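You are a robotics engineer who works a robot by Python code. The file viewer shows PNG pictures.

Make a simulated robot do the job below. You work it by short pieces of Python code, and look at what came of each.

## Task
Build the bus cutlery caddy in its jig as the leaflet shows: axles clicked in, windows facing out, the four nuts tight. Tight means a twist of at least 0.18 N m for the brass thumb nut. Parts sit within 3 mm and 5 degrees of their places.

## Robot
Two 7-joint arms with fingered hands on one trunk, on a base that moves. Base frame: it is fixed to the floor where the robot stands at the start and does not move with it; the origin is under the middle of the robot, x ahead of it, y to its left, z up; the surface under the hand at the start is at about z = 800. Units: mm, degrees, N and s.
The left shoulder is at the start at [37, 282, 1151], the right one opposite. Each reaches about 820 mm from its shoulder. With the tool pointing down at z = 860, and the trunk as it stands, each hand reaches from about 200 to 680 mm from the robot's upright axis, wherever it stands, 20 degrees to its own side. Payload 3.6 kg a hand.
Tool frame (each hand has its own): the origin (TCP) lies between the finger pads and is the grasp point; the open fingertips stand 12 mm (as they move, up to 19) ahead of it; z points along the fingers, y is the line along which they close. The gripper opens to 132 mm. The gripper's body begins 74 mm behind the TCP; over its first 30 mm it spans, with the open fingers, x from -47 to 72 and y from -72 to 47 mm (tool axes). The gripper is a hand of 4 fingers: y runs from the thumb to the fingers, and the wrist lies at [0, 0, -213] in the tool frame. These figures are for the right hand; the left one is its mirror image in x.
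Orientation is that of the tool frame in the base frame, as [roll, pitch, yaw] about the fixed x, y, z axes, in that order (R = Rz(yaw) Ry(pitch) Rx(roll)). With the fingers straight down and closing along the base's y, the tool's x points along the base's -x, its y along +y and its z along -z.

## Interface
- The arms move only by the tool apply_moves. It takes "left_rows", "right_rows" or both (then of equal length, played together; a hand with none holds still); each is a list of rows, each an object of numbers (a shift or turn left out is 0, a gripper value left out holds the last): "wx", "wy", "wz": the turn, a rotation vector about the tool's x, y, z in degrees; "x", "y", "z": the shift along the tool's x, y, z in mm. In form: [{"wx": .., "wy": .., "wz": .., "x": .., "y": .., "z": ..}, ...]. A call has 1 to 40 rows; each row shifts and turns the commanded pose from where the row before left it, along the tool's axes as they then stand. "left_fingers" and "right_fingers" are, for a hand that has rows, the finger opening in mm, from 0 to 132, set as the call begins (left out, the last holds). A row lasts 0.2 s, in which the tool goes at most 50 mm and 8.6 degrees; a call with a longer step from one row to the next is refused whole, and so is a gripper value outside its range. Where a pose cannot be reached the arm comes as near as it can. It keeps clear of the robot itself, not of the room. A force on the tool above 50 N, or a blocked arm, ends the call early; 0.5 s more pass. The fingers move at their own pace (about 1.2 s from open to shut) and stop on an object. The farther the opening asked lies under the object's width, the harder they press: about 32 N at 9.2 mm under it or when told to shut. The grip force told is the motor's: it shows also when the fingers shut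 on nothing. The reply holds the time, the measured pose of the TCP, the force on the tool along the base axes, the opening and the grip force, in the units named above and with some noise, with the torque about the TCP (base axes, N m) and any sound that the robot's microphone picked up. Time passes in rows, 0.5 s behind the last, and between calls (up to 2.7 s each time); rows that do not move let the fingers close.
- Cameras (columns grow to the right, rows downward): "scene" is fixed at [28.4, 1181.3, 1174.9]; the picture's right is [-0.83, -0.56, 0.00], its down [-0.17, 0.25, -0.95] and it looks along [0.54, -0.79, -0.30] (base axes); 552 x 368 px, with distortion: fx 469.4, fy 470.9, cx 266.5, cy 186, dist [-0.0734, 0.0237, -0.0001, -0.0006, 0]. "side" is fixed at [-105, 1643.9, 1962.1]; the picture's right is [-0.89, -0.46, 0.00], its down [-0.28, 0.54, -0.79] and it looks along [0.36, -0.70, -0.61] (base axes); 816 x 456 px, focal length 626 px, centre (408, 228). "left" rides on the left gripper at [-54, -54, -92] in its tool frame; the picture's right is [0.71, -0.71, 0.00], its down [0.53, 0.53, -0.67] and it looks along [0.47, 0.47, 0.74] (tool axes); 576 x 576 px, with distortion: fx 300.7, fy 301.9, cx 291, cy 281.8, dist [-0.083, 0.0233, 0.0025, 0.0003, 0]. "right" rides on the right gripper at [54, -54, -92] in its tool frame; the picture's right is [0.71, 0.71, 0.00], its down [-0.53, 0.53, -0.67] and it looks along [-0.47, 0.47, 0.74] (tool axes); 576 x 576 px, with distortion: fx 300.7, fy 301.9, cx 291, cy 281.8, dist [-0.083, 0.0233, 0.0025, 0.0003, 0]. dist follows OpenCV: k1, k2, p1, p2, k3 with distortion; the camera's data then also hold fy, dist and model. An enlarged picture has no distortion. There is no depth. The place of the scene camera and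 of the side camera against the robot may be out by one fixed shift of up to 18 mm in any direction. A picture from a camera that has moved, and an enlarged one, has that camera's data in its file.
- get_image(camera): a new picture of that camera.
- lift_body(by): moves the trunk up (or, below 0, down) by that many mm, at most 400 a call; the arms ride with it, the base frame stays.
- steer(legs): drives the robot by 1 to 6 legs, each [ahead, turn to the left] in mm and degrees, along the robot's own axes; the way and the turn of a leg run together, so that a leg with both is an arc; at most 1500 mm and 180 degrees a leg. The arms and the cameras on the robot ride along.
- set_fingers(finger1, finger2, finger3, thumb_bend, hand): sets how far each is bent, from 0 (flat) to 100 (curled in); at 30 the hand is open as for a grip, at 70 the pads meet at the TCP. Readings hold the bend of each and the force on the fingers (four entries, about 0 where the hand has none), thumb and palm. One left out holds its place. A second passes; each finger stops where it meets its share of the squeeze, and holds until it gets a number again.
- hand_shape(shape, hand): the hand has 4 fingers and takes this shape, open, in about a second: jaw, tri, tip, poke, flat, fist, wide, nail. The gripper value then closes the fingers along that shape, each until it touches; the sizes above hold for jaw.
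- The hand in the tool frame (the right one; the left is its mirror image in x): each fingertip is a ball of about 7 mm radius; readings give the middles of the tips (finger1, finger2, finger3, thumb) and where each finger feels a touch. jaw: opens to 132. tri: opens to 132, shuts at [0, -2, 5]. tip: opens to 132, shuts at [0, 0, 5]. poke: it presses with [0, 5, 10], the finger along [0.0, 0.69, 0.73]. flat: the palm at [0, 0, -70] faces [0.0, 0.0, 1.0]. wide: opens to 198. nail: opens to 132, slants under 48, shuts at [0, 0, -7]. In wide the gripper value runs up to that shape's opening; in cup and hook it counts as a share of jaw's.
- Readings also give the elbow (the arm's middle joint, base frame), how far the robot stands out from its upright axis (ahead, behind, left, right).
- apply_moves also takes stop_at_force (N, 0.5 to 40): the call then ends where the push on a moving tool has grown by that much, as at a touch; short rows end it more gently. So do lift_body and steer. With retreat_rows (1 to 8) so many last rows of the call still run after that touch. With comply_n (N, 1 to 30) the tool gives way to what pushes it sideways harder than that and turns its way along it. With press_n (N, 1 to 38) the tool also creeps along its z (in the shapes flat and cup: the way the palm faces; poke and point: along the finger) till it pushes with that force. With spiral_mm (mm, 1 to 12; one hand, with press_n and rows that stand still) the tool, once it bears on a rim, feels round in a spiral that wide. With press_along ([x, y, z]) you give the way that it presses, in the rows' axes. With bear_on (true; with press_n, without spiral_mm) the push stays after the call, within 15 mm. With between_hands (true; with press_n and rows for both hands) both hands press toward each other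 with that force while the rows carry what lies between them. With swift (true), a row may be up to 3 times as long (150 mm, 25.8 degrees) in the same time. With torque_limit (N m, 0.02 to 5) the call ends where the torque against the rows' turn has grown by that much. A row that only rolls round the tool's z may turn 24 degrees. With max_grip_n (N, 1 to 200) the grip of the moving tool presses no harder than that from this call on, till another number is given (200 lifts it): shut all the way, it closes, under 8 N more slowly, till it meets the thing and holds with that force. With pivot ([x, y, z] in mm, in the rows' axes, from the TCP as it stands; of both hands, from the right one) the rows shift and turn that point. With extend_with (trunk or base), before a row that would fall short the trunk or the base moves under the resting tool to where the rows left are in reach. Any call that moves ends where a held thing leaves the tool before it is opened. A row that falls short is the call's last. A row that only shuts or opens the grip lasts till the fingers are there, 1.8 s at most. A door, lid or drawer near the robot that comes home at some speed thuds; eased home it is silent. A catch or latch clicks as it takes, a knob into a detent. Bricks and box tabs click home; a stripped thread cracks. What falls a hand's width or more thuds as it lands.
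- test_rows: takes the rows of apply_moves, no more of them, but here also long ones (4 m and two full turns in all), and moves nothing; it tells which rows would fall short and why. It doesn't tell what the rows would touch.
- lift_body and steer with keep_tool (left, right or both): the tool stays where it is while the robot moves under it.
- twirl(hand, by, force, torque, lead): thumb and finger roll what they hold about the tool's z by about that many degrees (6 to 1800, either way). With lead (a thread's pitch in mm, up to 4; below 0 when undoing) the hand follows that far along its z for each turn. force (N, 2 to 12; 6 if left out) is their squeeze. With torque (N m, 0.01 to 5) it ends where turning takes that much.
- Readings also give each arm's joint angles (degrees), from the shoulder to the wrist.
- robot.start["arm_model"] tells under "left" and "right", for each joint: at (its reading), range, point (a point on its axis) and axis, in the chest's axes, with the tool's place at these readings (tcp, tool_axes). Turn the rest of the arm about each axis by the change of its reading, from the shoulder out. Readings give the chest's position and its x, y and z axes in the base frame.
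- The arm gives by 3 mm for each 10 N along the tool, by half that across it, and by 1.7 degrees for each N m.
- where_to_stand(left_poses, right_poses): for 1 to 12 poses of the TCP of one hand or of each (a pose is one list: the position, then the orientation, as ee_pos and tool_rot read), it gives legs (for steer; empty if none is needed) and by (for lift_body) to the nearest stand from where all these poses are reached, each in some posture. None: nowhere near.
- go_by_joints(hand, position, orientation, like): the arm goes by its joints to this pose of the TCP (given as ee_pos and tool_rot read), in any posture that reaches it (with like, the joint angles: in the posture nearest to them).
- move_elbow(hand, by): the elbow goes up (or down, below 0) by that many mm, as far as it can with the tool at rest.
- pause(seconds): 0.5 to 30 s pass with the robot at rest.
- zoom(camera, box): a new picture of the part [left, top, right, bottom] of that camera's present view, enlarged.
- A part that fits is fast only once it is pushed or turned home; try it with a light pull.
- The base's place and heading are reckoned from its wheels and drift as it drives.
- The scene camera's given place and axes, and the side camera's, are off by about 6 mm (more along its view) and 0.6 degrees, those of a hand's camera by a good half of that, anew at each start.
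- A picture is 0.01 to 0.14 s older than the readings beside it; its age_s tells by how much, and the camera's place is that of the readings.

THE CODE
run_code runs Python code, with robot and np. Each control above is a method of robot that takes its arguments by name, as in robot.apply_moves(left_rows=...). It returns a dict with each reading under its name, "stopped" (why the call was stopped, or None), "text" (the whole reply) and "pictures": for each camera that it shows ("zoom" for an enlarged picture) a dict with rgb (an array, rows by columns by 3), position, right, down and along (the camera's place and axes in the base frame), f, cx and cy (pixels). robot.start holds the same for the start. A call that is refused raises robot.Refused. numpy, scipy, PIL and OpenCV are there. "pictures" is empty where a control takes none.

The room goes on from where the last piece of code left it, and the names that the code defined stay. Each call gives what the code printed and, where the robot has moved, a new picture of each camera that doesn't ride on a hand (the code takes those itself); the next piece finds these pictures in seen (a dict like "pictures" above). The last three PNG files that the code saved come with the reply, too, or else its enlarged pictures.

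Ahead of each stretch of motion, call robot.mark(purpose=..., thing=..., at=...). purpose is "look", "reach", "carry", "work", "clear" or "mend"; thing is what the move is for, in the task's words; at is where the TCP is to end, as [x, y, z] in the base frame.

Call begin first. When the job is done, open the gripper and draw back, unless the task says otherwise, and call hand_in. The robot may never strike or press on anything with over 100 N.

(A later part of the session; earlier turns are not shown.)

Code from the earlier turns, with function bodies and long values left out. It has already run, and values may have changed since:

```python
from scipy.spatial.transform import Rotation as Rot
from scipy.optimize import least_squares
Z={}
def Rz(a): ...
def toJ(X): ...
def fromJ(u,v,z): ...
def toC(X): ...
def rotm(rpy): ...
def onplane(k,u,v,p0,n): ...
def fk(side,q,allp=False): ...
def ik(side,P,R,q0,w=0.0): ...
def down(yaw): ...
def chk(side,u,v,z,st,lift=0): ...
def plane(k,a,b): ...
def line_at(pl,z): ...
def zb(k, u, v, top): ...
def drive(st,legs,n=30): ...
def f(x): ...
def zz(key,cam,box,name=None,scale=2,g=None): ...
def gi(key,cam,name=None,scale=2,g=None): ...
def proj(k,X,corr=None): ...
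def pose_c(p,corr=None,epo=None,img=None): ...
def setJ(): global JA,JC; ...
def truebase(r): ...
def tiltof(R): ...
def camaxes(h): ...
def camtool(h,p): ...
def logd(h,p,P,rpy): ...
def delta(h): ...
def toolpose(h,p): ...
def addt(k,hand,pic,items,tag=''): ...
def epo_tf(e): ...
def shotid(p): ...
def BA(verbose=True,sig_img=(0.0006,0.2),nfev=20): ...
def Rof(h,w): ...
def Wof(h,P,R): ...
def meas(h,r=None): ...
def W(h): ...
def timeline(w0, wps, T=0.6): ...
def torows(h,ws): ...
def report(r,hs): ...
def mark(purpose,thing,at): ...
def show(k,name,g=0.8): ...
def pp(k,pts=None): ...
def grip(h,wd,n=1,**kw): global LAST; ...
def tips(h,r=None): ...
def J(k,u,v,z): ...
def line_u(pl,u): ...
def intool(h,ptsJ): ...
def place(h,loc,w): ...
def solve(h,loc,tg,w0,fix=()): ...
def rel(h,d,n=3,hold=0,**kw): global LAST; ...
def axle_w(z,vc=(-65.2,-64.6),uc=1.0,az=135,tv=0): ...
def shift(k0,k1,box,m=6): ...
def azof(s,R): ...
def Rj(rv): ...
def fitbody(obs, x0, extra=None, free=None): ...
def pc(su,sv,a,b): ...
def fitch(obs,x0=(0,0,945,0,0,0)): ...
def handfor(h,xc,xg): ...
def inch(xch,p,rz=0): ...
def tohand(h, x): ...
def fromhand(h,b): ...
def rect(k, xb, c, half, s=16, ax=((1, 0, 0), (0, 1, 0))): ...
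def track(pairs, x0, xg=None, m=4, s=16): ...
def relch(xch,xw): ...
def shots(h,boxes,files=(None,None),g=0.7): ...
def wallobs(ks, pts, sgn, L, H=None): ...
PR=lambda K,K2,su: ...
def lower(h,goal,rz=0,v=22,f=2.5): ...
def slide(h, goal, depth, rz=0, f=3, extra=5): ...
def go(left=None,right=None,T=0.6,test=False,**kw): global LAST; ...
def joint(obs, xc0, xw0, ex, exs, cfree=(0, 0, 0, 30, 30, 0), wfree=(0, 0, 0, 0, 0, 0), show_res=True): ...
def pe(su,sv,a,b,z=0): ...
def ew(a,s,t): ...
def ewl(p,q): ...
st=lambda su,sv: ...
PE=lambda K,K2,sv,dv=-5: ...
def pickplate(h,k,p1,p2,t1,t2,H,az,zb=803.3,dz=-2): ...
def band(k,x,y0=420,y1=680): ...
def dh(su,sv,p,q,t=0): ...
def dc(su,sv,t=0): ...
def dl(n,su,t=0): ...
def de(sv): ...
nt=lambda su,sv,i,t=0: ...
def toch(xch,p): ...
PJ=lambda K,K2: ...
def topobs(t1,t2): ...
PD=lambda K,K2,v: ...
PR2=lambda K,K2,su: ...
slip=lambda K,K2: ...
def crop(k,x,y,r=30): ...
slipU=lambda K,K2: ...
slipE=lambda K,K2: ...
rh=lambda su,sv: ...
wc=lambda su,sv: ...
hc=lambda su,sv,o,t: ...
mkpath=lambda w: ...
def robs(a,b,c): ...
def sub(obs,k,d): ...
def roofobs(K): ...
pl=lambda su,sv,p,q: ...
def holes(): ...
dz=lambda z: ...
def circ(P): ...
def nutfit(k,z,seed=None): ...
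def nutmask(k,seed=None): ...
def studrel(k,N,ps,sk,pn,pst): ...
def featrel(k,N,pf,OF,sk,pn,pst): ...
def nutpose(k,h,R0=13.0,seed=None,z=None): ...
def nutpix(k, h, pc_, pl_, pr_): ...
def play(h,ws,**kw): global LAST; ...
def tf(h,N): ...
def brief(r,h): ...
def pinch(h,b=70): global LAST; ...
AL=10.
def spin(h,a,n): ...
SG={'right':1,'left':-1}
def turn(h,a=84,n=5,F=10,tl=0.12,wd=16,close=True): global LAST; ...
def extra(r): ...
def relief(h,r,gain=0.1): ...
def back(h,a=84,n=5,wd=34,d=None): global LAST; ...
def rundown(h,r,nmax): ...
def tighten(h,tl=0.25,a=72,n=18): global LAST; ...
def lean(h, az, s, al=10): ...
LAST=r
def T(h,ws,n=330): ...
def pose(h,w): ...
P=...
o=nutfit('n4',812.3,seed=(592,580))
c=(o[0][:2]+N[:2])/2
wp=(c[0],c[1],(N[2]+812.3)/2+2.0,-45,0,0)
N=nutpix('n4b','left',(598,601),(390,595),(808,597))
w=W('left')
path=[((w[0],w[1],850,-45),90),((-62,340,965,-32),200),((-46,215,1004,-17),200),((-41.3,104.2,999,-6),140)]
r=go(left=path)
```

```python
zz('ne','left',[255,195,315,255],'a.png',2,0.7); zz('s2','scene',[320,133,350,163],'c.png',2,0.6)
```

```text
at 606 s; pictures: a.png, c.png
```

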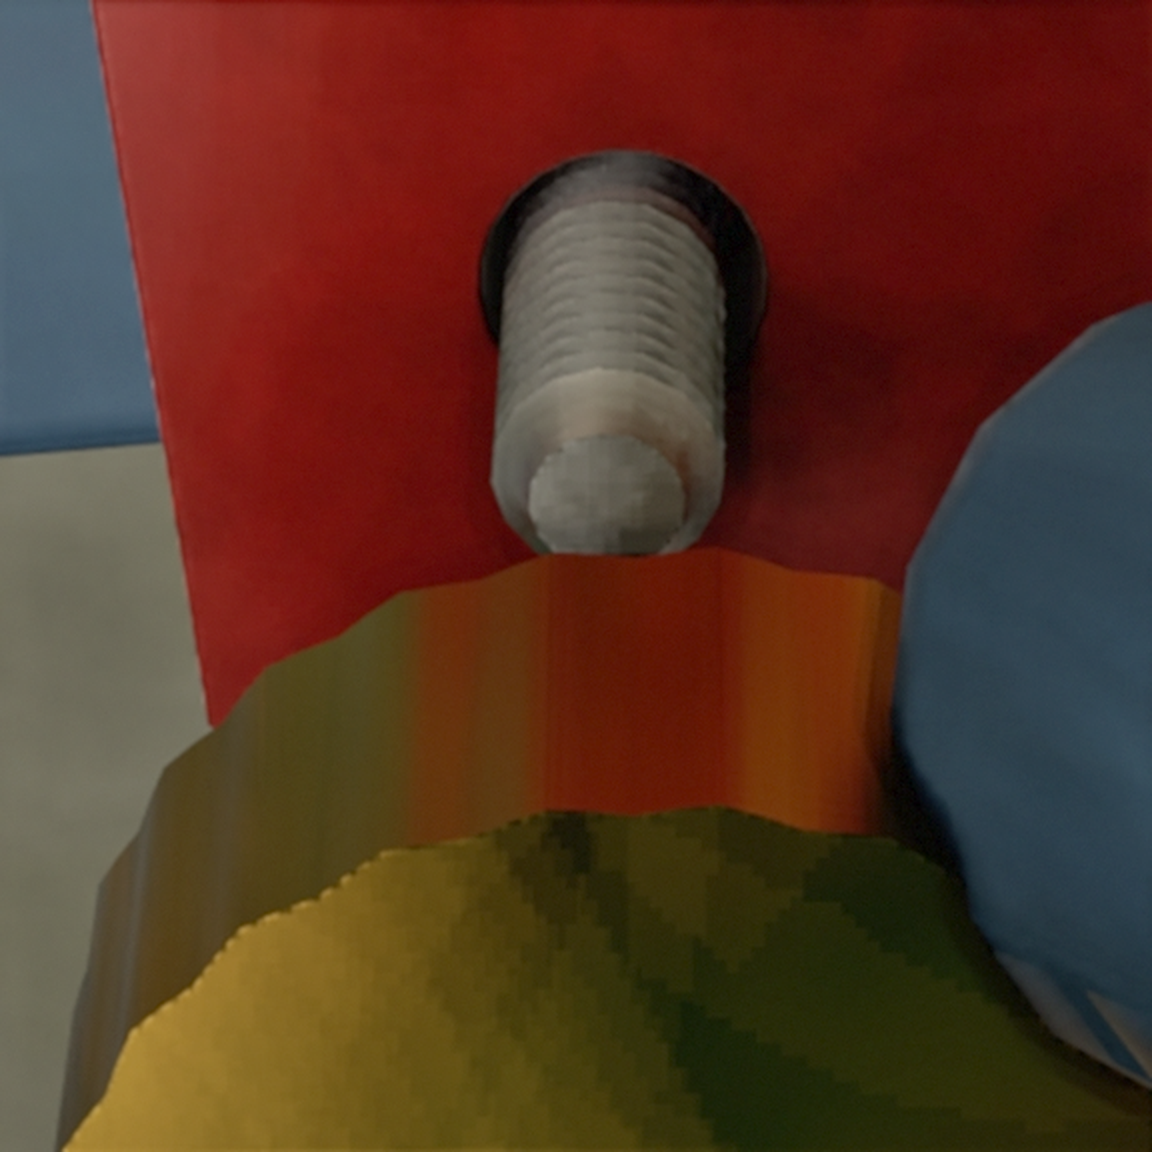

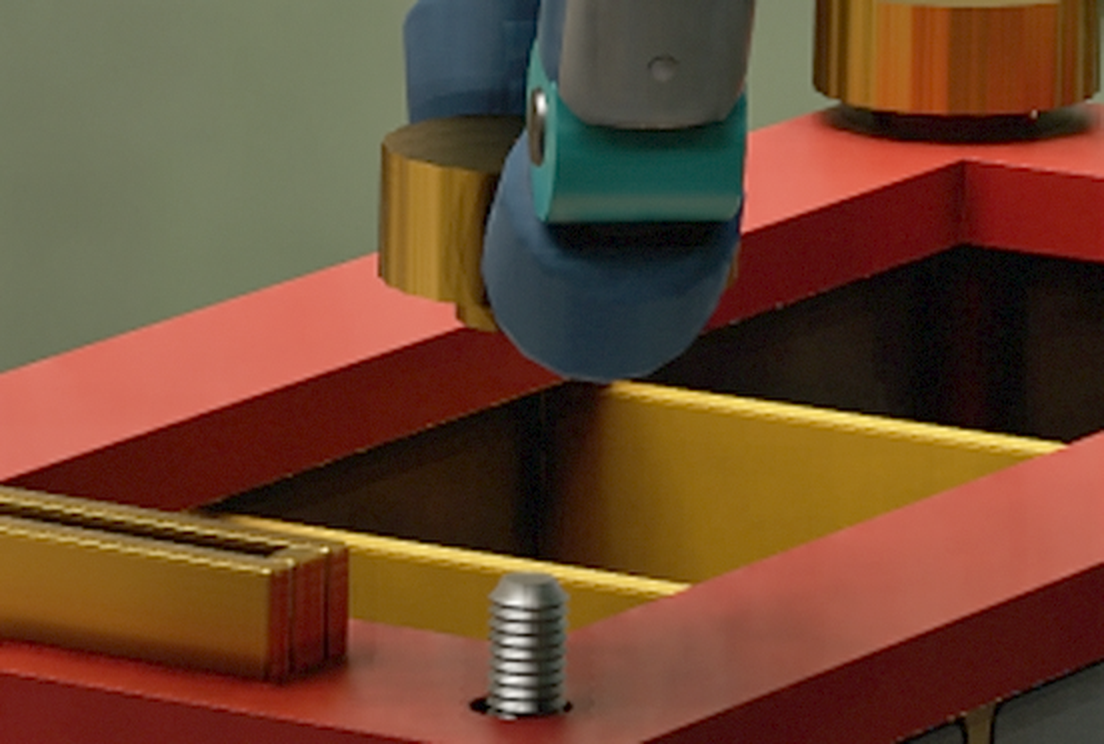

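```python
def sleft(sk,N):
    d=N-toJ(np.array(Z[sk]['position'])); l=np.array([-d[1],d[0],0]); return l/np.linalg.norm(l)
def rel2(k,N,pf,OF,sk,pn,pst,edge=0):
    off=edge*13.1*sleft(sk,N)
    def f(x):
        S=x[:3]; return np.r_[(proj(k,fromJ(*(S+OF)))-pf)/2,(proj(sk,fromJ(*(S+x[3:])))-pst)/3,(proj(sk,fromJ(*(N+off+x[3:])))-pn)/3,x[3:]/2]
    s=least_squares(f,np.r_[N-[0,0,15],0,0,0]); print('stud',s.x[:3].round(2),'nut-stud',(N-s.x[:3]).round(2),'res',f(s.x).round(1)); return s.x[:3]
w=W('left'); N=J('nd',585,688,w[2]-2.2); print(N.round(2),tf('left',N).round(2))
S=rel2('ne',N,(607,503),np.zeros(3),'s2',(382,143),(528,578),edge=1)
OF=J('nd',774,212,S[2]-10.43)-S; print(OF)
NH=tohand('left',np.r_[N,0,0,0]); d=S-N
wt=w+np.r_[d[0],d[1],d[2]+13+1.5,0,0,0]; wt[4:6]=0; print(wt)
if np.hypot(*d[:2])<5:
    r=go(left=[((wt[0],wt[1],wt[2]+8,*wt[3:]),30),(tuple(wt),20)],T=0.4,stop_at_force=2)
    zz('nf','left',[200,160,376,336],'a.png',2,0.7); zz('s2','scene',[320,133,350,163],'c.png',2,0.6)
```

```text
[-42.07 104.75 995.58] [0.2  1.54 2.2 ]
stud [-40.83 106.22 962.75] nut-stud [-1.24 -1.46 32.83] res [ 0.1  0.1 -0.4  0.2  0.5 -0.1  0.5  0.2  0.3]
[  9.48 -16.74 -10.43]
[-39.72 105.14 979.45  -6.06   0.     0.  ]
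t 607.1 stopped None
left W[-38.98 107.02 979.96  -5.63   0.    -0.07] err[ 0.74  1.88  0.51  0.43  0.   -0.07] F[-0.1  -0.01 -0.4 ] M[0.   0.   0.03] w 22.4 g 9.8 q[  80   19  -98  114 -110   71   52]
left joints allow a turn about the tool's z of: [230.0, -150.0]
at 607 s; pictures: scene, side, a.png, c.png
```

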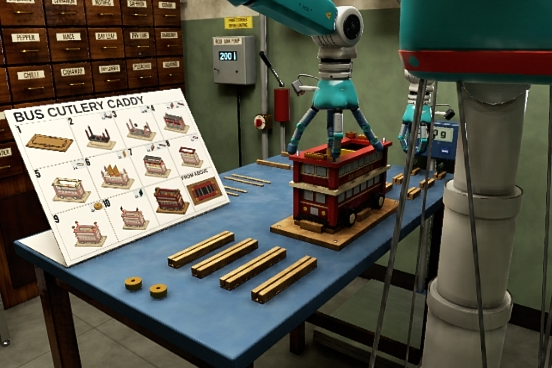

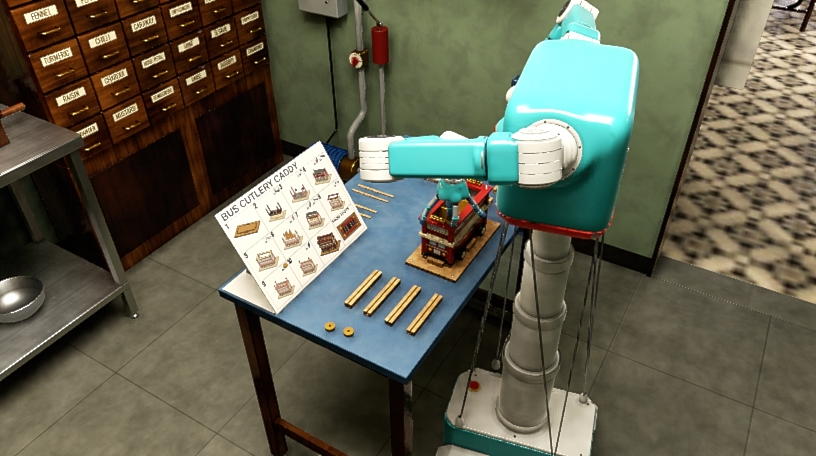

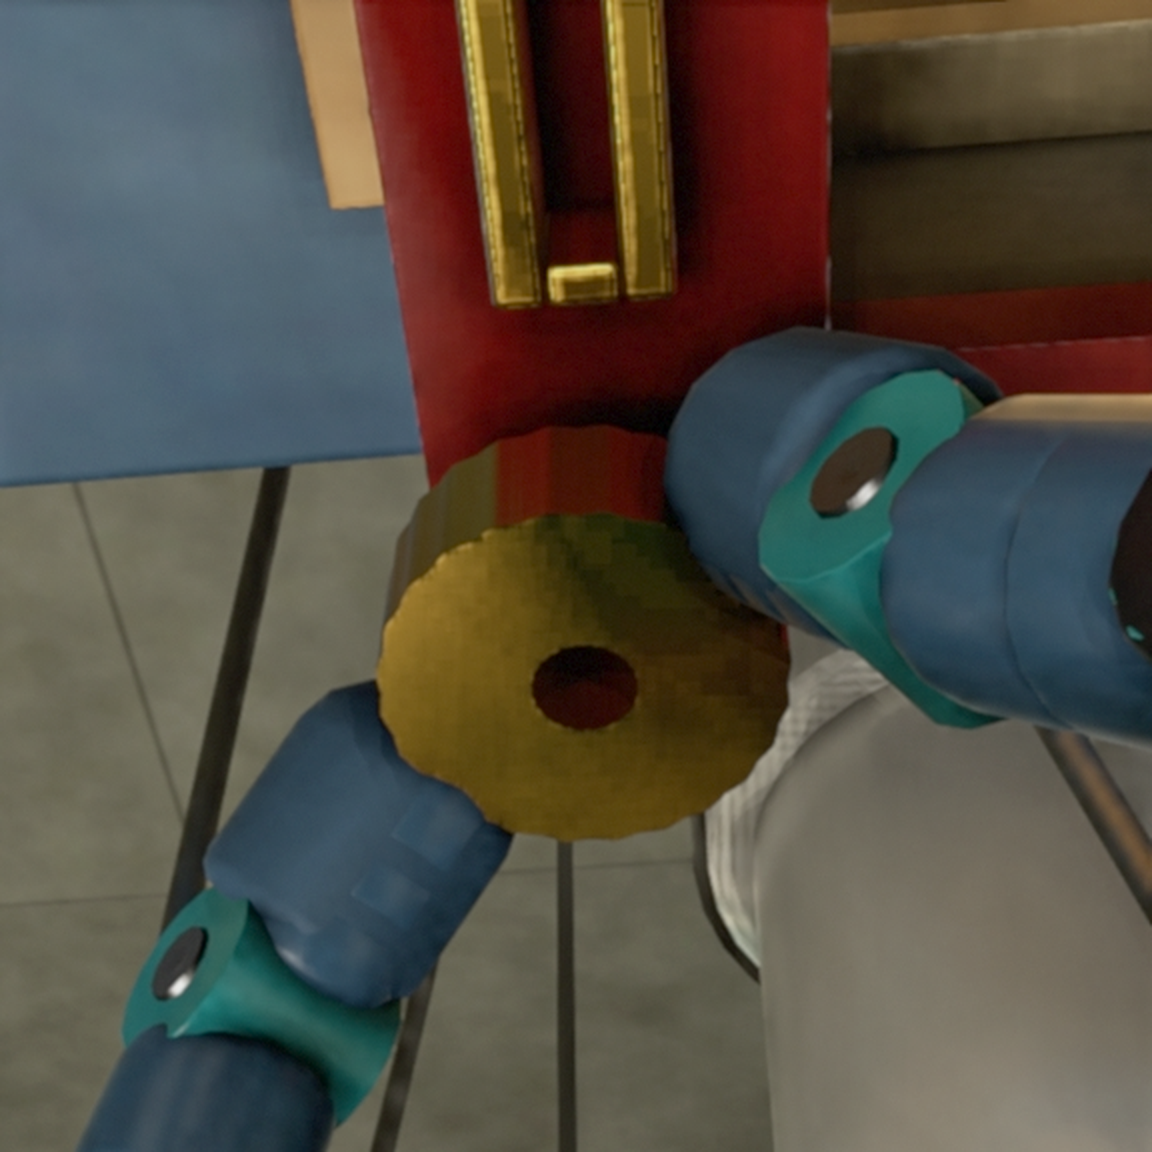

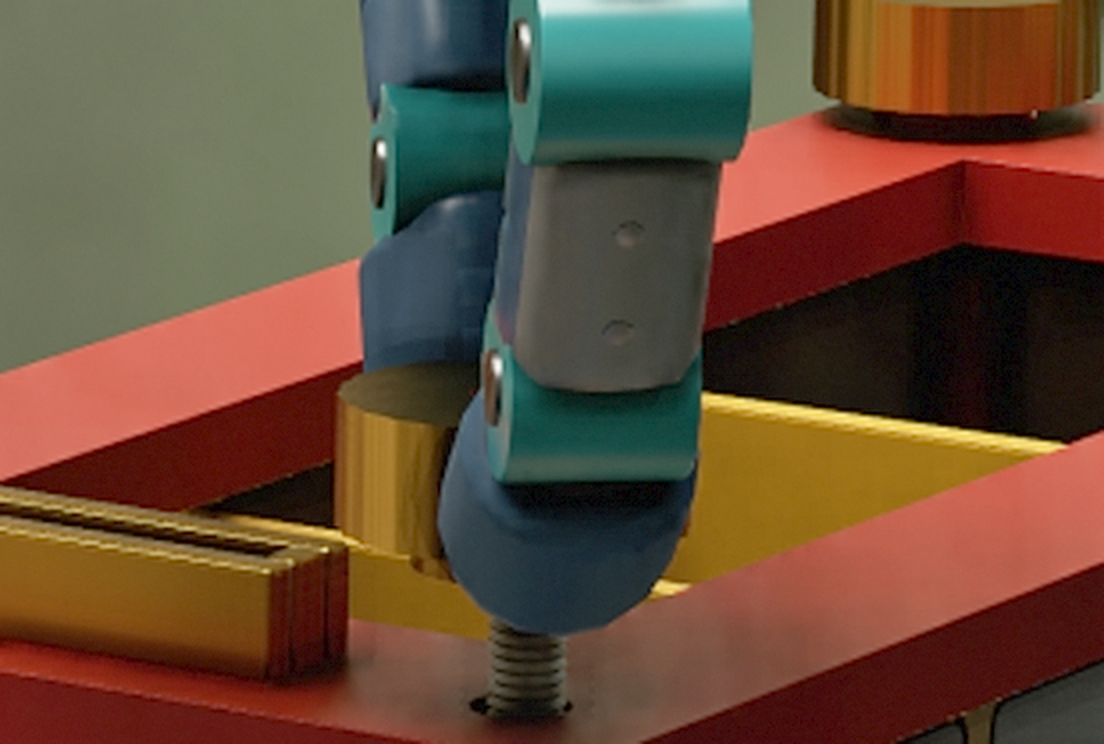

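```python
OF=J('nd',545,134,S[2]-1.88)-S
N=fromhand('left',NH)[:3]
S=rel2('nf',N,(582,284),OF,'s2',(338,392),(528,578),edge=1)
def seat(h,N,S):
    w=W(h); d=S-N; dz=N[2]-S[2]   # nut top over stud top; it bears at about 6
    r=go(**{h:[((w[0]+d[0],w[1]+d[1],w[2]-0.7,*w[3:]),3),((w[0]+d[0],w[1]+d[1],w[2]-dz+8.5,*w[3:]),7),((w[0]+d[0],w[1]+d[1],w[2]-dz+3.5,*w[3:]),4)]},T=0.2,stop_at_force=2); tips(h,r); return r
if np.hypot(*(S-N)[:2])<2:
    r=seat('left',N,S)
    zz('ng','left',[200,160,376,336],'a.png',2,0.7); zz('s2','scene',[320,138,350,168],'c.png',2,0.6)
```

```text
stud [-41.09 107.14 963.69] nut-stud [ 0.98  0.94 14.07] res [-0.1 -0.1  0.2 -0.1 -0.2  0.1  0.3  0.2 -0. ]
t 610.6 stopped stopped in row 14 (left hand): the force on the tool changed by as much as was asked; the commanded pose now lies on the row's line, as far along as the tool got
left W[-38.72 105.3  971.15  -5.67  -0.07  -0.13] err[ 1.24 -0.78  1.76 -0.04 -0.07 -0.05] F[-0.16  0.99  1.5 ] M[ 0.02 -0.03  0.  ] w 22.0 g 10.5 q[  80   18  -99  113 -110   70   52]
left joints allow a turn about the tool's z of: [230.0, -150.0]
stopped in row 14 (left hand): the force on the tool changed by as much as was asked; the commanded pose now lies on the row's line, as far along as the tool got
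tips [[-74.6, 0.1, 3.9], [-0.1, 17.1, 3.7], [83.7, -0.3, 1.8], [-0.2, -15.5, 5.3]] forces [0.1, 9.6, 0.0, 0.0, 8.5, 0.0] bend [28.0, 64.0, 19.0, 64.0] {'left_touch': [None, [1.5, 12.9, 4.4], None, [-0.7, -11.9, 4.9]]}
at 611 s; pictures: scene, side, a.png, c.png
```

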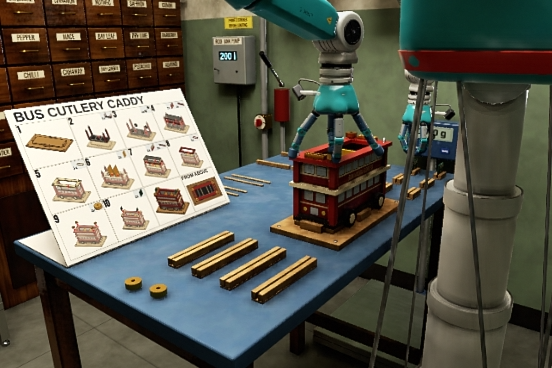

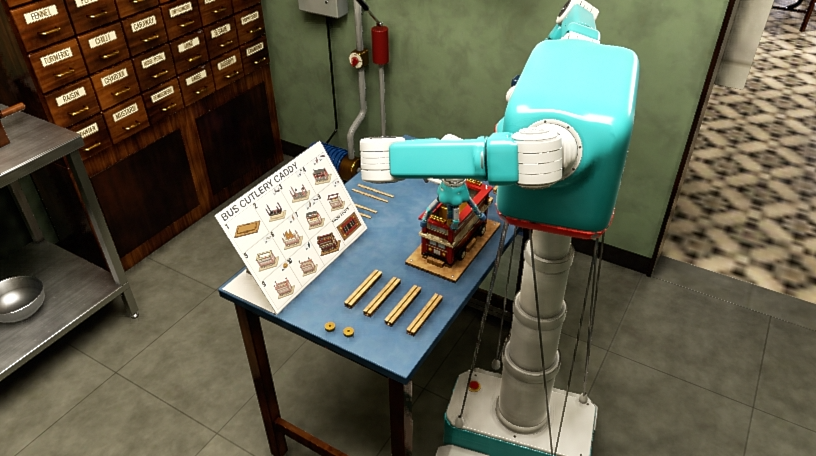

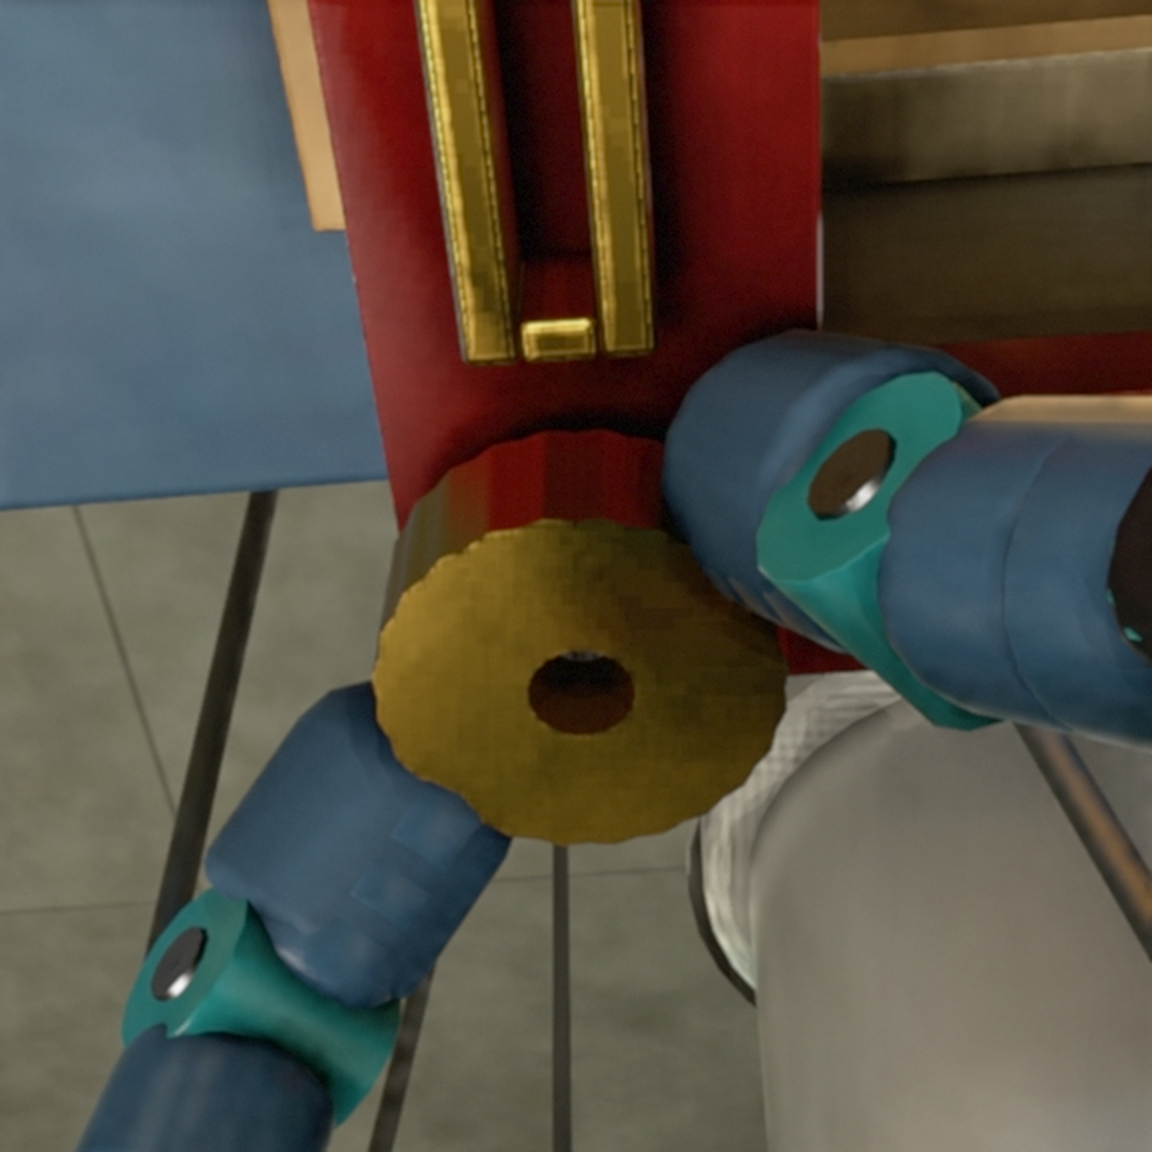

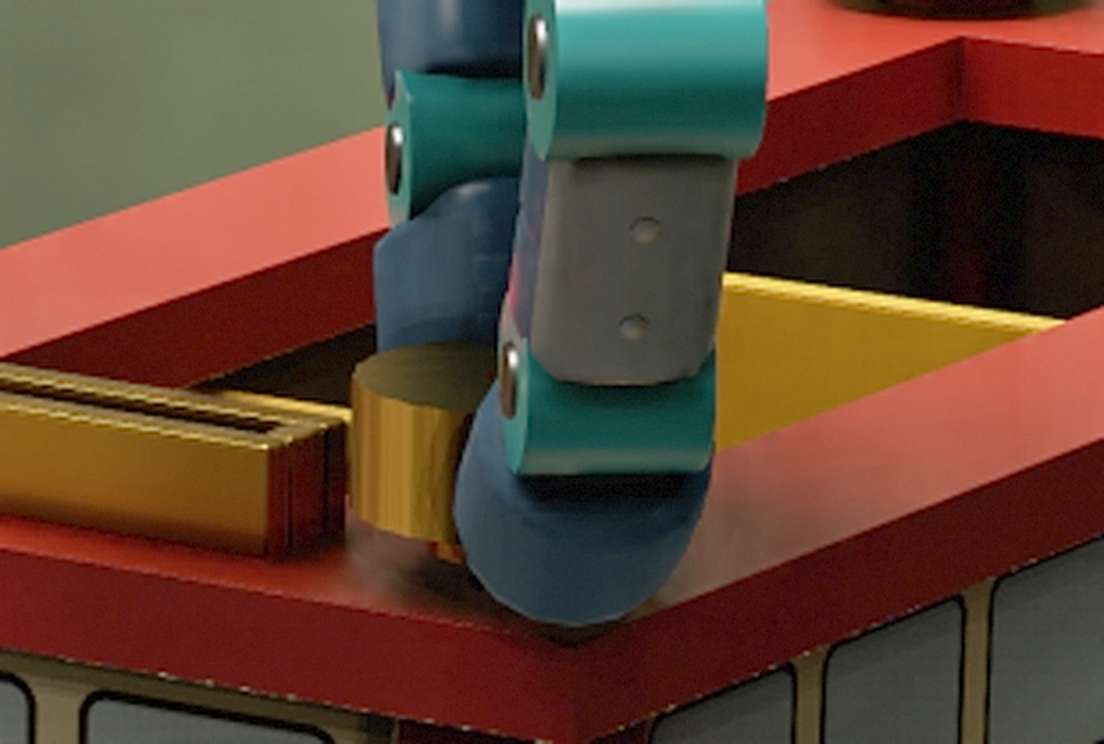

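```python
PVs={'left':[0,0.9,4.5],'right':[0,0.7,4.5]}
def spin(h,a,n,dz=0):
    s=SG[h]; dn=np.array([-s*np.sin(np.radians(AL)),0,np.cos(np.radians(AL))])
    return [{'wx':float(dn[0]*a/n),'wz':float(dn[2]*a/n),'x':float(dn[0]*dz/n),'z':float(dn[2]*dz/n)} for _ in range(n)]
def turn(h,a=86,n=5,F=10,tl=0.11,wd=16,dz=0):
    global LAST
    r=robot.apply_moves(**{h+'_rows':[{}]+spin(h,a,n,dz),h+'_fingers':wd},max_grip_n=F,torque_limit=tl,pivot=PVs[h],swift=True); LAST=r; brief(r,h); return r
def back(h,a=86,n=4,wd=34,d=None,dz=0):
    global LAST
    rows=spin(h,-a,n,dz)
    if d is not None:
        for k in d: rows[0][k]=rows[0].get(k,0)+d[k]
    r=robot.apply_moves(**{h+'_rows':[{}]+rows,h+'_fingers':wd},pivot=PVs[h],swift=True); LAST=r; brief(r,h); return r
def rundown(h,r,nmax,dz=0):
    for i in range(nmax):
        rb=back(h,d=relief(h,r),dz=dz if i==0 else 0)
        if extra(rb): return rb
        r=turn(h)
        if extra(r) or np.linalg.norm(r[h+'_contact_force'])>7: break
    return r
def start(h,s,drop):
    SG[h]=s
    r=robot.apply_moves(**{h+'_rows':[{},{'wy':s*5,'z':drop*0.6},{'wy':s*5,'z':drop*0.4}],h+'_fingers':34},pivot=PVs[h]); brief(r,h)
    return turn(h,dz=0.6)
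mark('work','brass thumb nut',(-41,105,969))
r=start('left',-1,2.6)
if not extra(r): r=rundown('left',r,3)
meas('left',r); print(W('left')); tips('left',r)
zz('ng','left',[200,160,376,336],'a.png',2,0.7); zz('s2','scene',[320,138,350,168],'c.png',2,0.6)
```

```text
t 612.5 F [0.6 0.4 0.8] Mz 0.03 w 34.8 g 0.0 spare [-93.   -7.2  95.9  -8.7] yaw -144.2 z 968.0 []
t 614.8 F [1.3 1.8 2.2] Mz 0.02 w 23.3 g 10.1 spare [-80.3   1.5  74.6   4.3] yaw 129.4 z 967.4 []
t 616.9 F [ 0.  -1.7 -1. ] Mz -0.01 w 34.9 g 0.0 spare [-94.2  -8.8  94.7  -8.4] yaw -144.3 z 967.8 []
t 619.2 F [ 1.4 -1.4  0.1] Mz 0.08 w 25.9 g 9.9 spare [-77.1   4.2  75.7   3.7] yaw 129.3 z 966.6 []
t 621.3 F [ 0.2 -0.2  0.4] Mz 0.02 w 35.8 g 0.1 spare [-93.8  -8.3  92.2  -6. ] yaw -144.6 z 967.4 []
t 623.4 F [ 0.4 -0.4  1.5] Mz 0.03 w 23.1 g 9.7 spare [-84.5  -0.7  81.    2.2] yaw 129.4 z 967.0 []
t 625.5 F [-0.3 -0.8 -0.1] Mz -0.01 w 34.1 g 0.0 spare [-94.4  -7.3  90.5  -4.9] yaw -144.6 z 966.3 []
t 627.8 F [ 1.9 -0.5  0.3] Mz 0.07 w 23.3 g 9.7 spare [-81.5   2.6  76.1   3.8] yaw 129.2 z 967.8 []
[-40.61 105.68 967.67 -92.07  -6.81   7.35]
tips [[-81.5, 0.0, 2.6], [0.2, 16.4, 4.0], [76.1, 0.5, 3.8], [-0.3, -15.5, 3.9]] forces [0.1, 10.7, 0.1, 0.0, 7.7, 0.0] bend [20.0, 64.0, 27.0, 63.0] {'left_touch': [None, [-0.2, 13.2, 6.9], None, [1.4, -12.6, 3.1]]}
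at 628 s; pictures: scene, side, a.png, c.png
```

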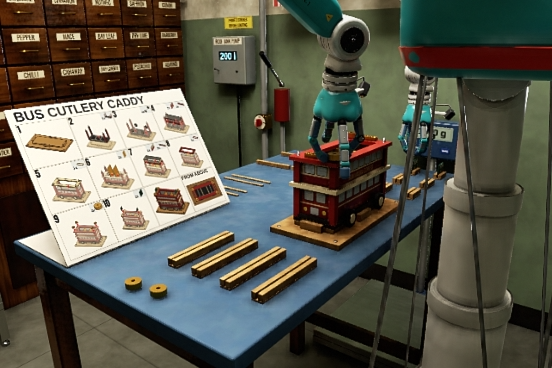

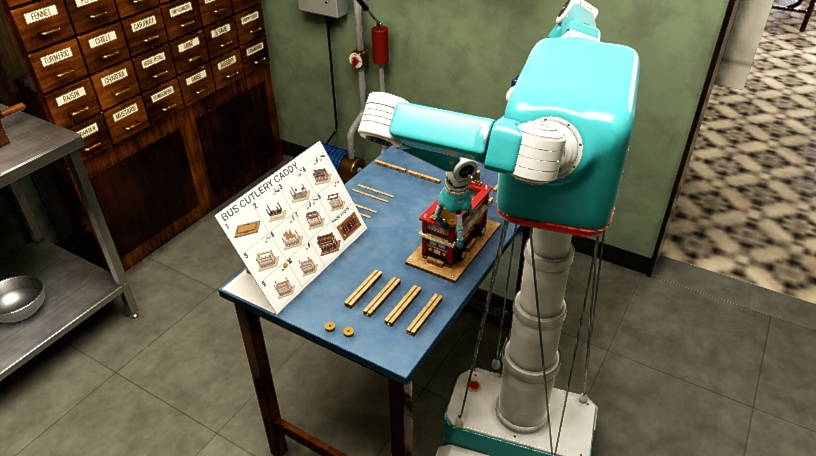

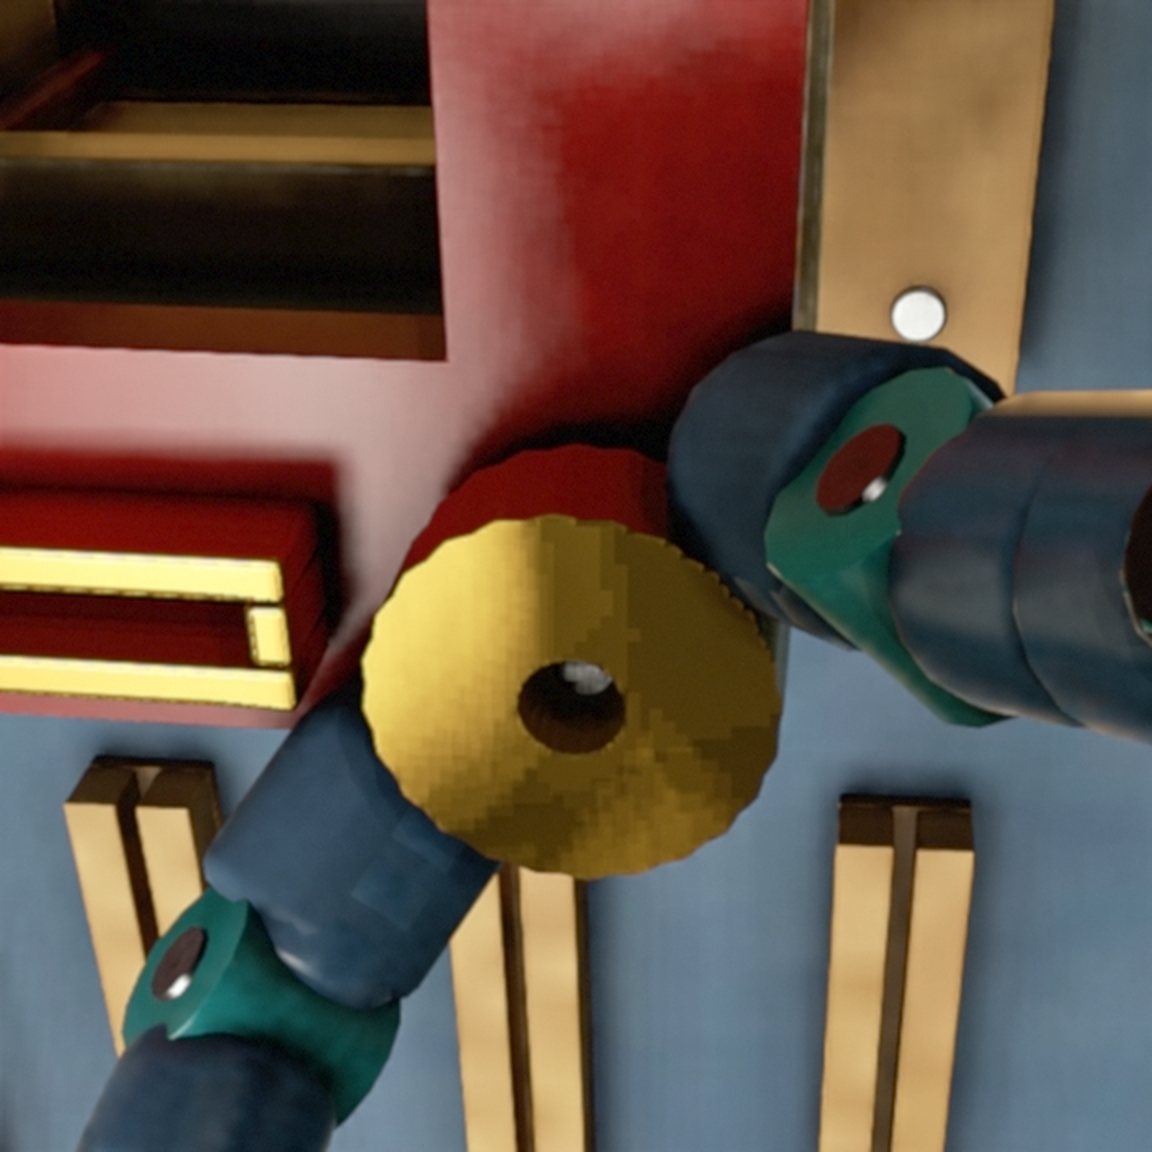

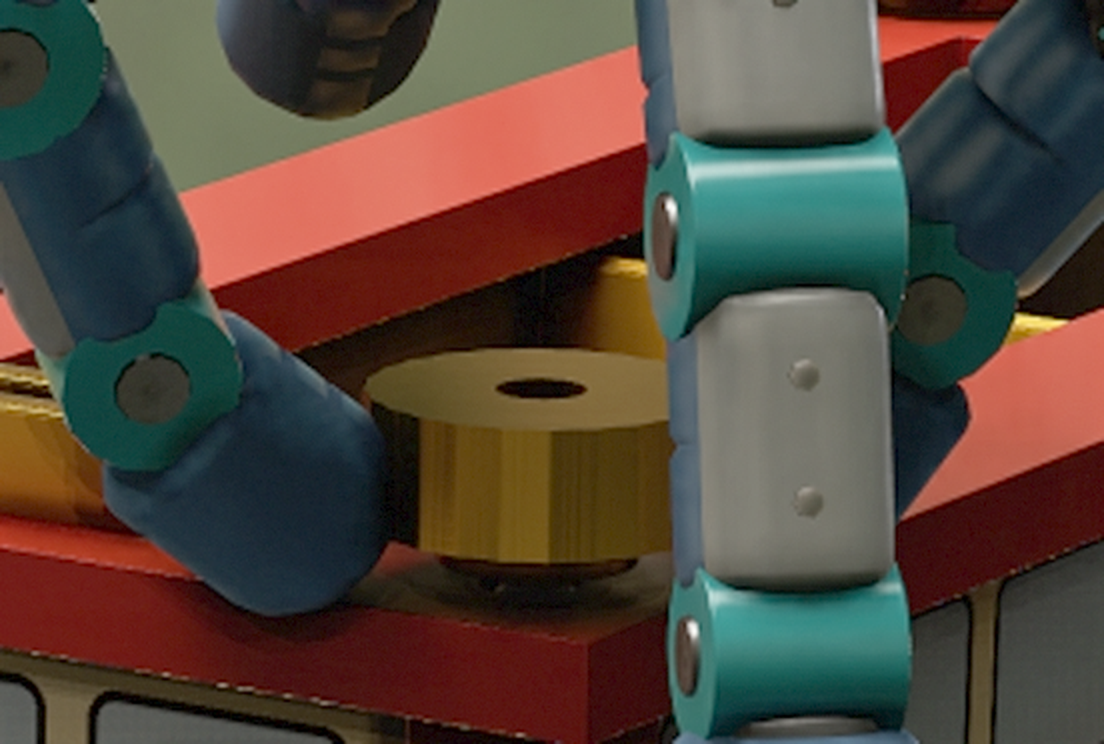

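```python
r=rundown('left',r,12,dz=-1.4)
meas('left',r); print(W('left')); tips('left',r)
zz('ng','left',[200,160,376,336],'a.png',2,0.7); zz('s2','scene',[320,138,350,168],'c.png',2,0.6)
```

```text
t 629.9 F [ 0.4  1.  -0.1] Mz -0.01 w 33.6 g 0.0 spare [-95.3  -8.3  96.5  -8.3] yaw -144.4 z 968.1 []
t 632.2 F [ 1.   1.2 -0.2] Mz 0.05 w 22.7 g 4.4 spare [-84.   -0.2  80.5   0.4] yaw 129.4 z 968.4 []
t 634.6 F [0.1 0.2 0.6] Mz 0.01 w 33.5 g 0.1 spare [-94.   -8.4  94.8  -6.6] yaw -144.5 z 967.5 []
t 636.9 F [-0.3  0.5  0.7] Mz 0.05 w 22.0 g 4.3 spare [-79.3   1.7  84.6   0.3] yaw 129.2 z 967.9 []
t 639.4 F [0.3 0.2 1. ] Mz -0.02 w 33.5 g 0.1 spare [-93.1  -6.2  95.9  -8.3] yaw -144.5 z 968.6 []
t 641.7 F [ 0.9 -1.2  0. ] Mz 0.05 w 22.3 g 4.4 spare [-81.1   1.   83.   -0.6] yaw 129.4 z 967.0 []
t 643.8 F [ 0.3 -0.1 -0.7] Mz 0.01 w 33.3 g 0.0 spare [-92.4  -5.4  97.   -8.8] yaw -144.6 z 968.6 []
t 646.1 F [ 0.9 -3.2 -0.2] Mz 0.02 w 21.8 g 9.7 spare [-76.6   3.4  80.1   3.3] yaw 129.0 z 968.4 []
t 648.3 F [ 0.4  0.1 -0.4] Mz -0.01 w 35.3 g 0.0 spare [-95.3  -9.7  90.1  -5.5] yaw -144.7 z 969.1 []
t 650.8 F [ 0.1 -2.3 -0.7] Mz 0.01 w 23.2 g 9.7 spare [-75.6   4.7  76.5   4.4] yaw 129.3 z 968.1 []
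t 653.0 F [ 0.1  0.1 -0.2] Mz 0.01 w 34.0 g 0.1 spare [-96.   -9.   94.1  -7.5] yaw -144.8 z 969.3 []
t 655.3 F [0.6 0.1 1.2] Mz 0.04 w 21.1 g 7.5 spare [-74.4   3.7  84.   -0.8] yaw 129.1 z 966.9 []
t 657.6 F [-0.4  0.3 -0.1] Mz -0.02 w 32.8 g 0.0 spare [-92.7  -7.1  95.4 -10.2] yaw -144.7 z 969.0 []
t 659.9 F [ 3.  -3.1  0.3] Mz 0.03 w 22.3 g 9.9 spare [-77.    3.4  77.6   4.1] yaw 129.0 z 968.5 []
t 662.0 F [ 0.7  0.3 -0.2] Mz 0.0 w 34.3 g 0.1 spare [-95.6  -8.5  96.2  -8.8] yaw -144.7 z 969.1 []
t 664.3 F [-0.1 -2.6  0. ] Mz 0.0 w 21.8 g 4.8 spare [-79.4   1.5  81.1   1.3] yaw 129.0 z 969.3 []
t 666.6 F [-0.4  0.6  0. ] Mz 0.01 w 33.3 g 0.1 spare [-94.5  -7.7  96.   -9.9] yaw -144.8 z 968.1 []
t 668.9 F [ 2.  -1.4  1.9] Mz 0.02 w 22.6 g 4.5 spare [-82.6   0.6  80.8   1.6] yaw 129.1 z 967.5 []
t 671.0 F [-0.3  0.4 -0.3] Mz 0.04 w 34.9 g 0.1 spare [-95.2  -9.1  95.8  -9.2] yaw -144.7 z 969.0 []
t 673.6 F [ 0.2 -1.7  0.5] Mz 0.13 w 22.1 g 9.0 spare [-76.9   4.2  77.6   4.5] yaw 130.2 z 969.0 ['stopped in row 6 (left hand): the torque grew by the amount asked; the commanded pose is now the measured one']
[-38.82 102.14 968.51 -91.17  -7.26   7.82]
tips [[-76.9, 1.1, 4.2], [-0.3, 15.6, 4.1], [77.6, -0.8, 4.5], [0.0, -16.8, 4.2]] forces [0.0, 12.1, 0.0, 0.0, 9.1, 0.0] bend [27.0, 65.0, 26.0, 63.0] {'left_touch': [None, [-0.9, 13.9, 5.8], None, [2.2, -13.0, 4.8]]}
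at 674 s; pictures: scene, side, a.png, c.png
```

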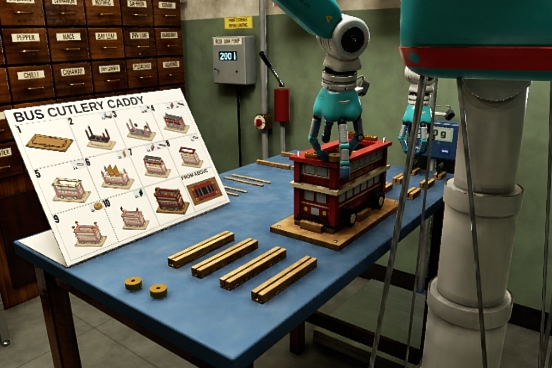

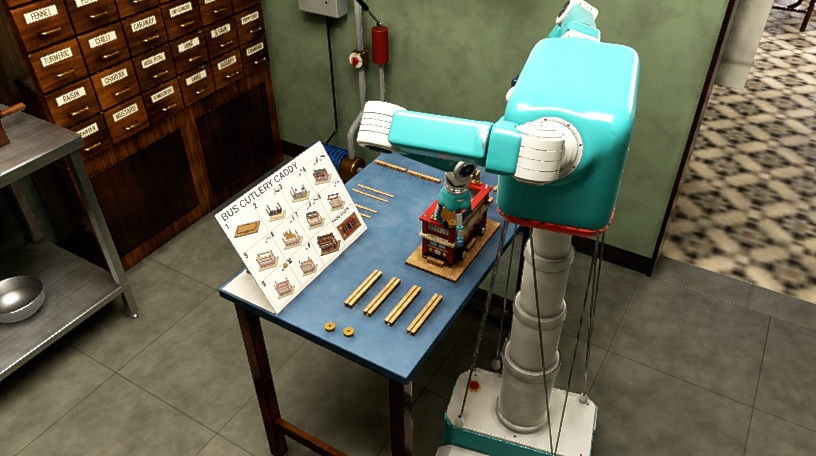

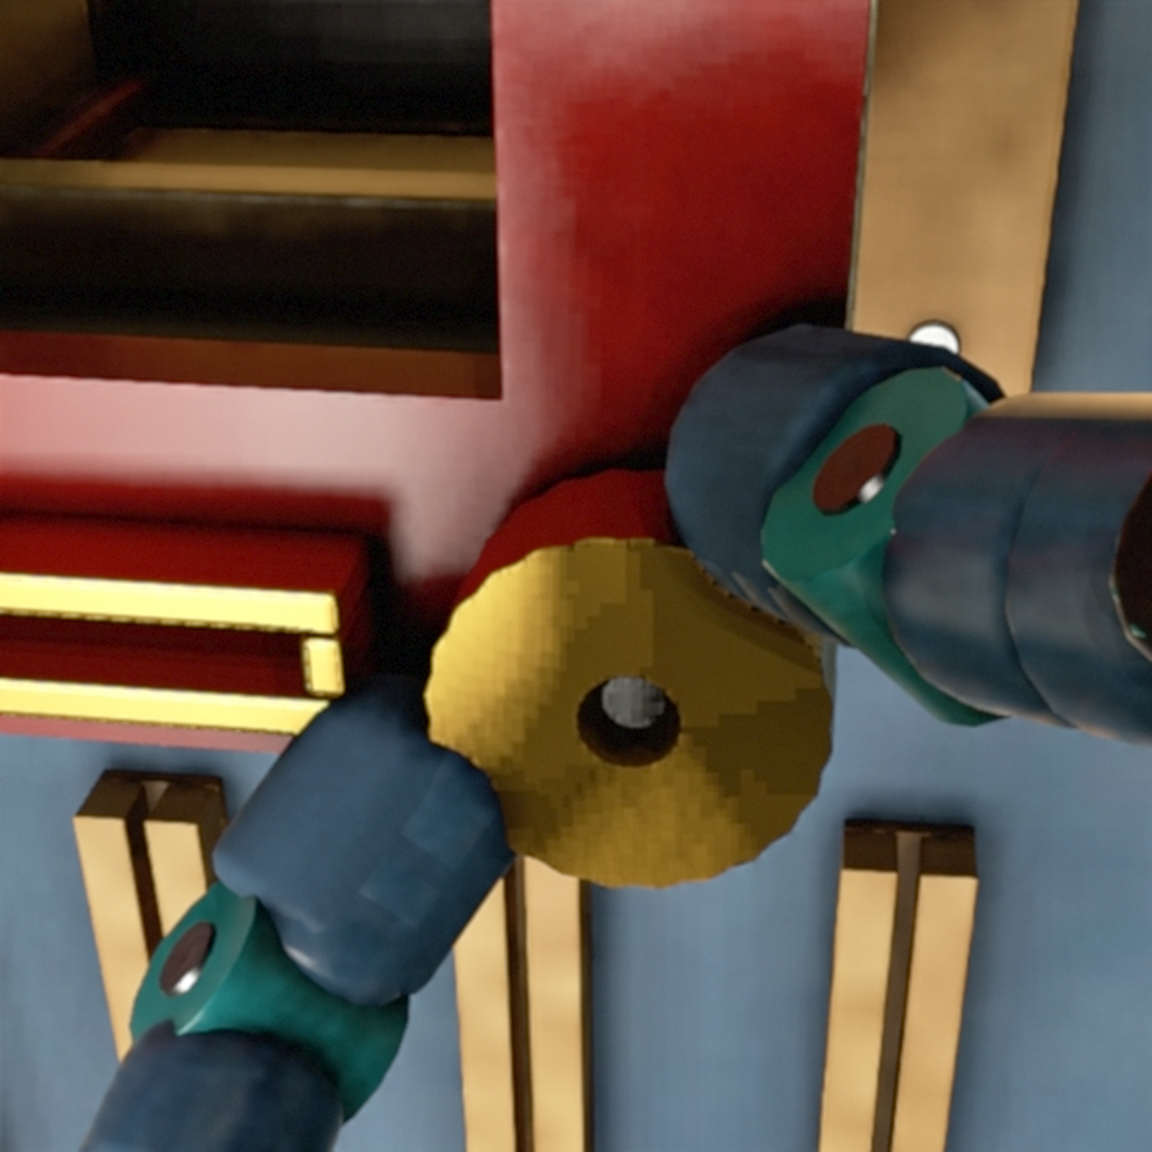

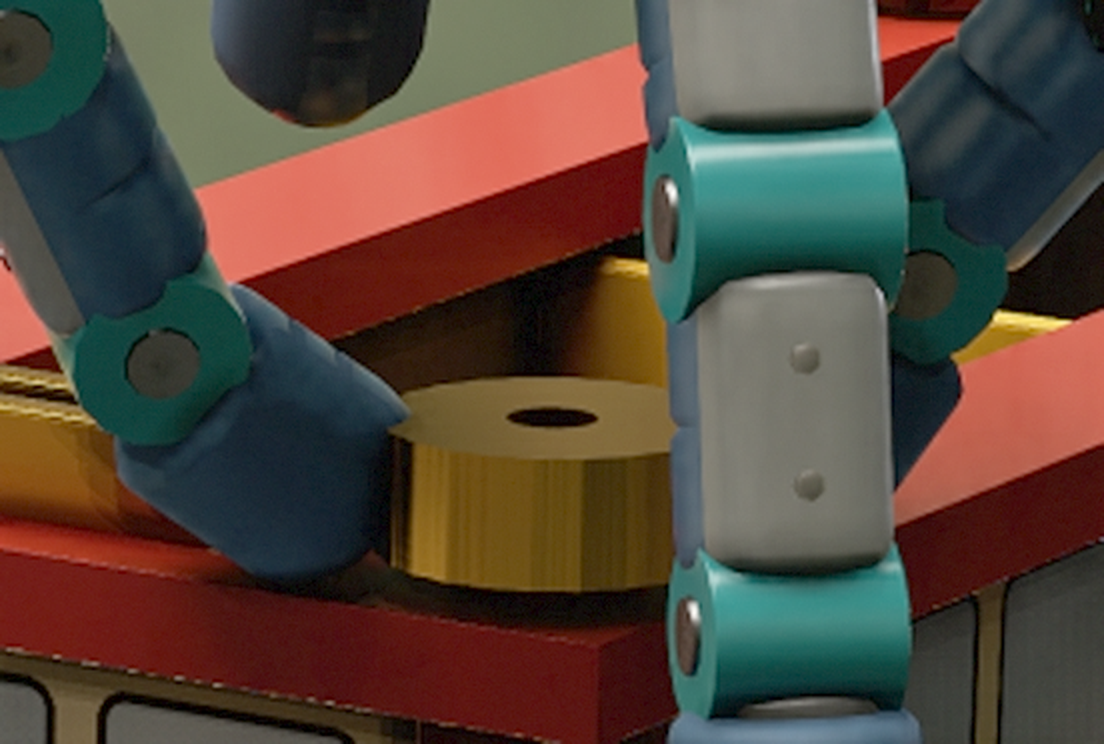

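```python
N=nutpix('ng','left',(629,721),(426,705),(833,735)); print(tf('left',N))
for z in (965.5,966.5): n_=J('ng',629,721,z); print(n_.round(2),tf('left',n_).round(2))
print(J('ng',502,399,953.3).round(2))
```

```text
nut top [-40.44 105.2  966.49] from TCP [-1.62  3.06 -2.02]
[3.65 0.96 1.36]
[-40.32 105.81 965.5 ] [4.18 1.47 2.27]
[-40.44 105.2  966.5 ] [3.64 0.95 1.35]
[-30.48  89.11 953.3 ]
at 674 s; pictures: none, as the robot has not moved
```

```python
def recentre(h,N):
    s=SG[h]; dn=np.array([-s*np.sin(np.radians(AL)),0,np.cos(np.radians(AL))]); d=tf(h,N)-PVs[h]; d=d-dn*(d@dn); print('recentre',d.round(2))
    return dict(x=float(d[0]),y=float(d[1]),z=float(d[2]))
N=J('ng',629,721,966.3)
rb=back('left',a=84,d=recentre('left',N),wd=36); meas('left',rb); print(W('left'))
zz('ng','left',[200,160,376,336],'a.png',2,0.7)
```

```text
recentre [ 4.14  0.15 -0.73]
t 675.9 F [-0.2  0.7  0.1] Mz -0.01 w 36.0 g 0.1 spare [-90.9  -4.5  92.5  -5.8] yaw -145.7 z 966.9 []
[-39.03 106.71 966.57  -7.04  -8.01  -5.54]
at 676 s; pictures: scene, side, a.png
```

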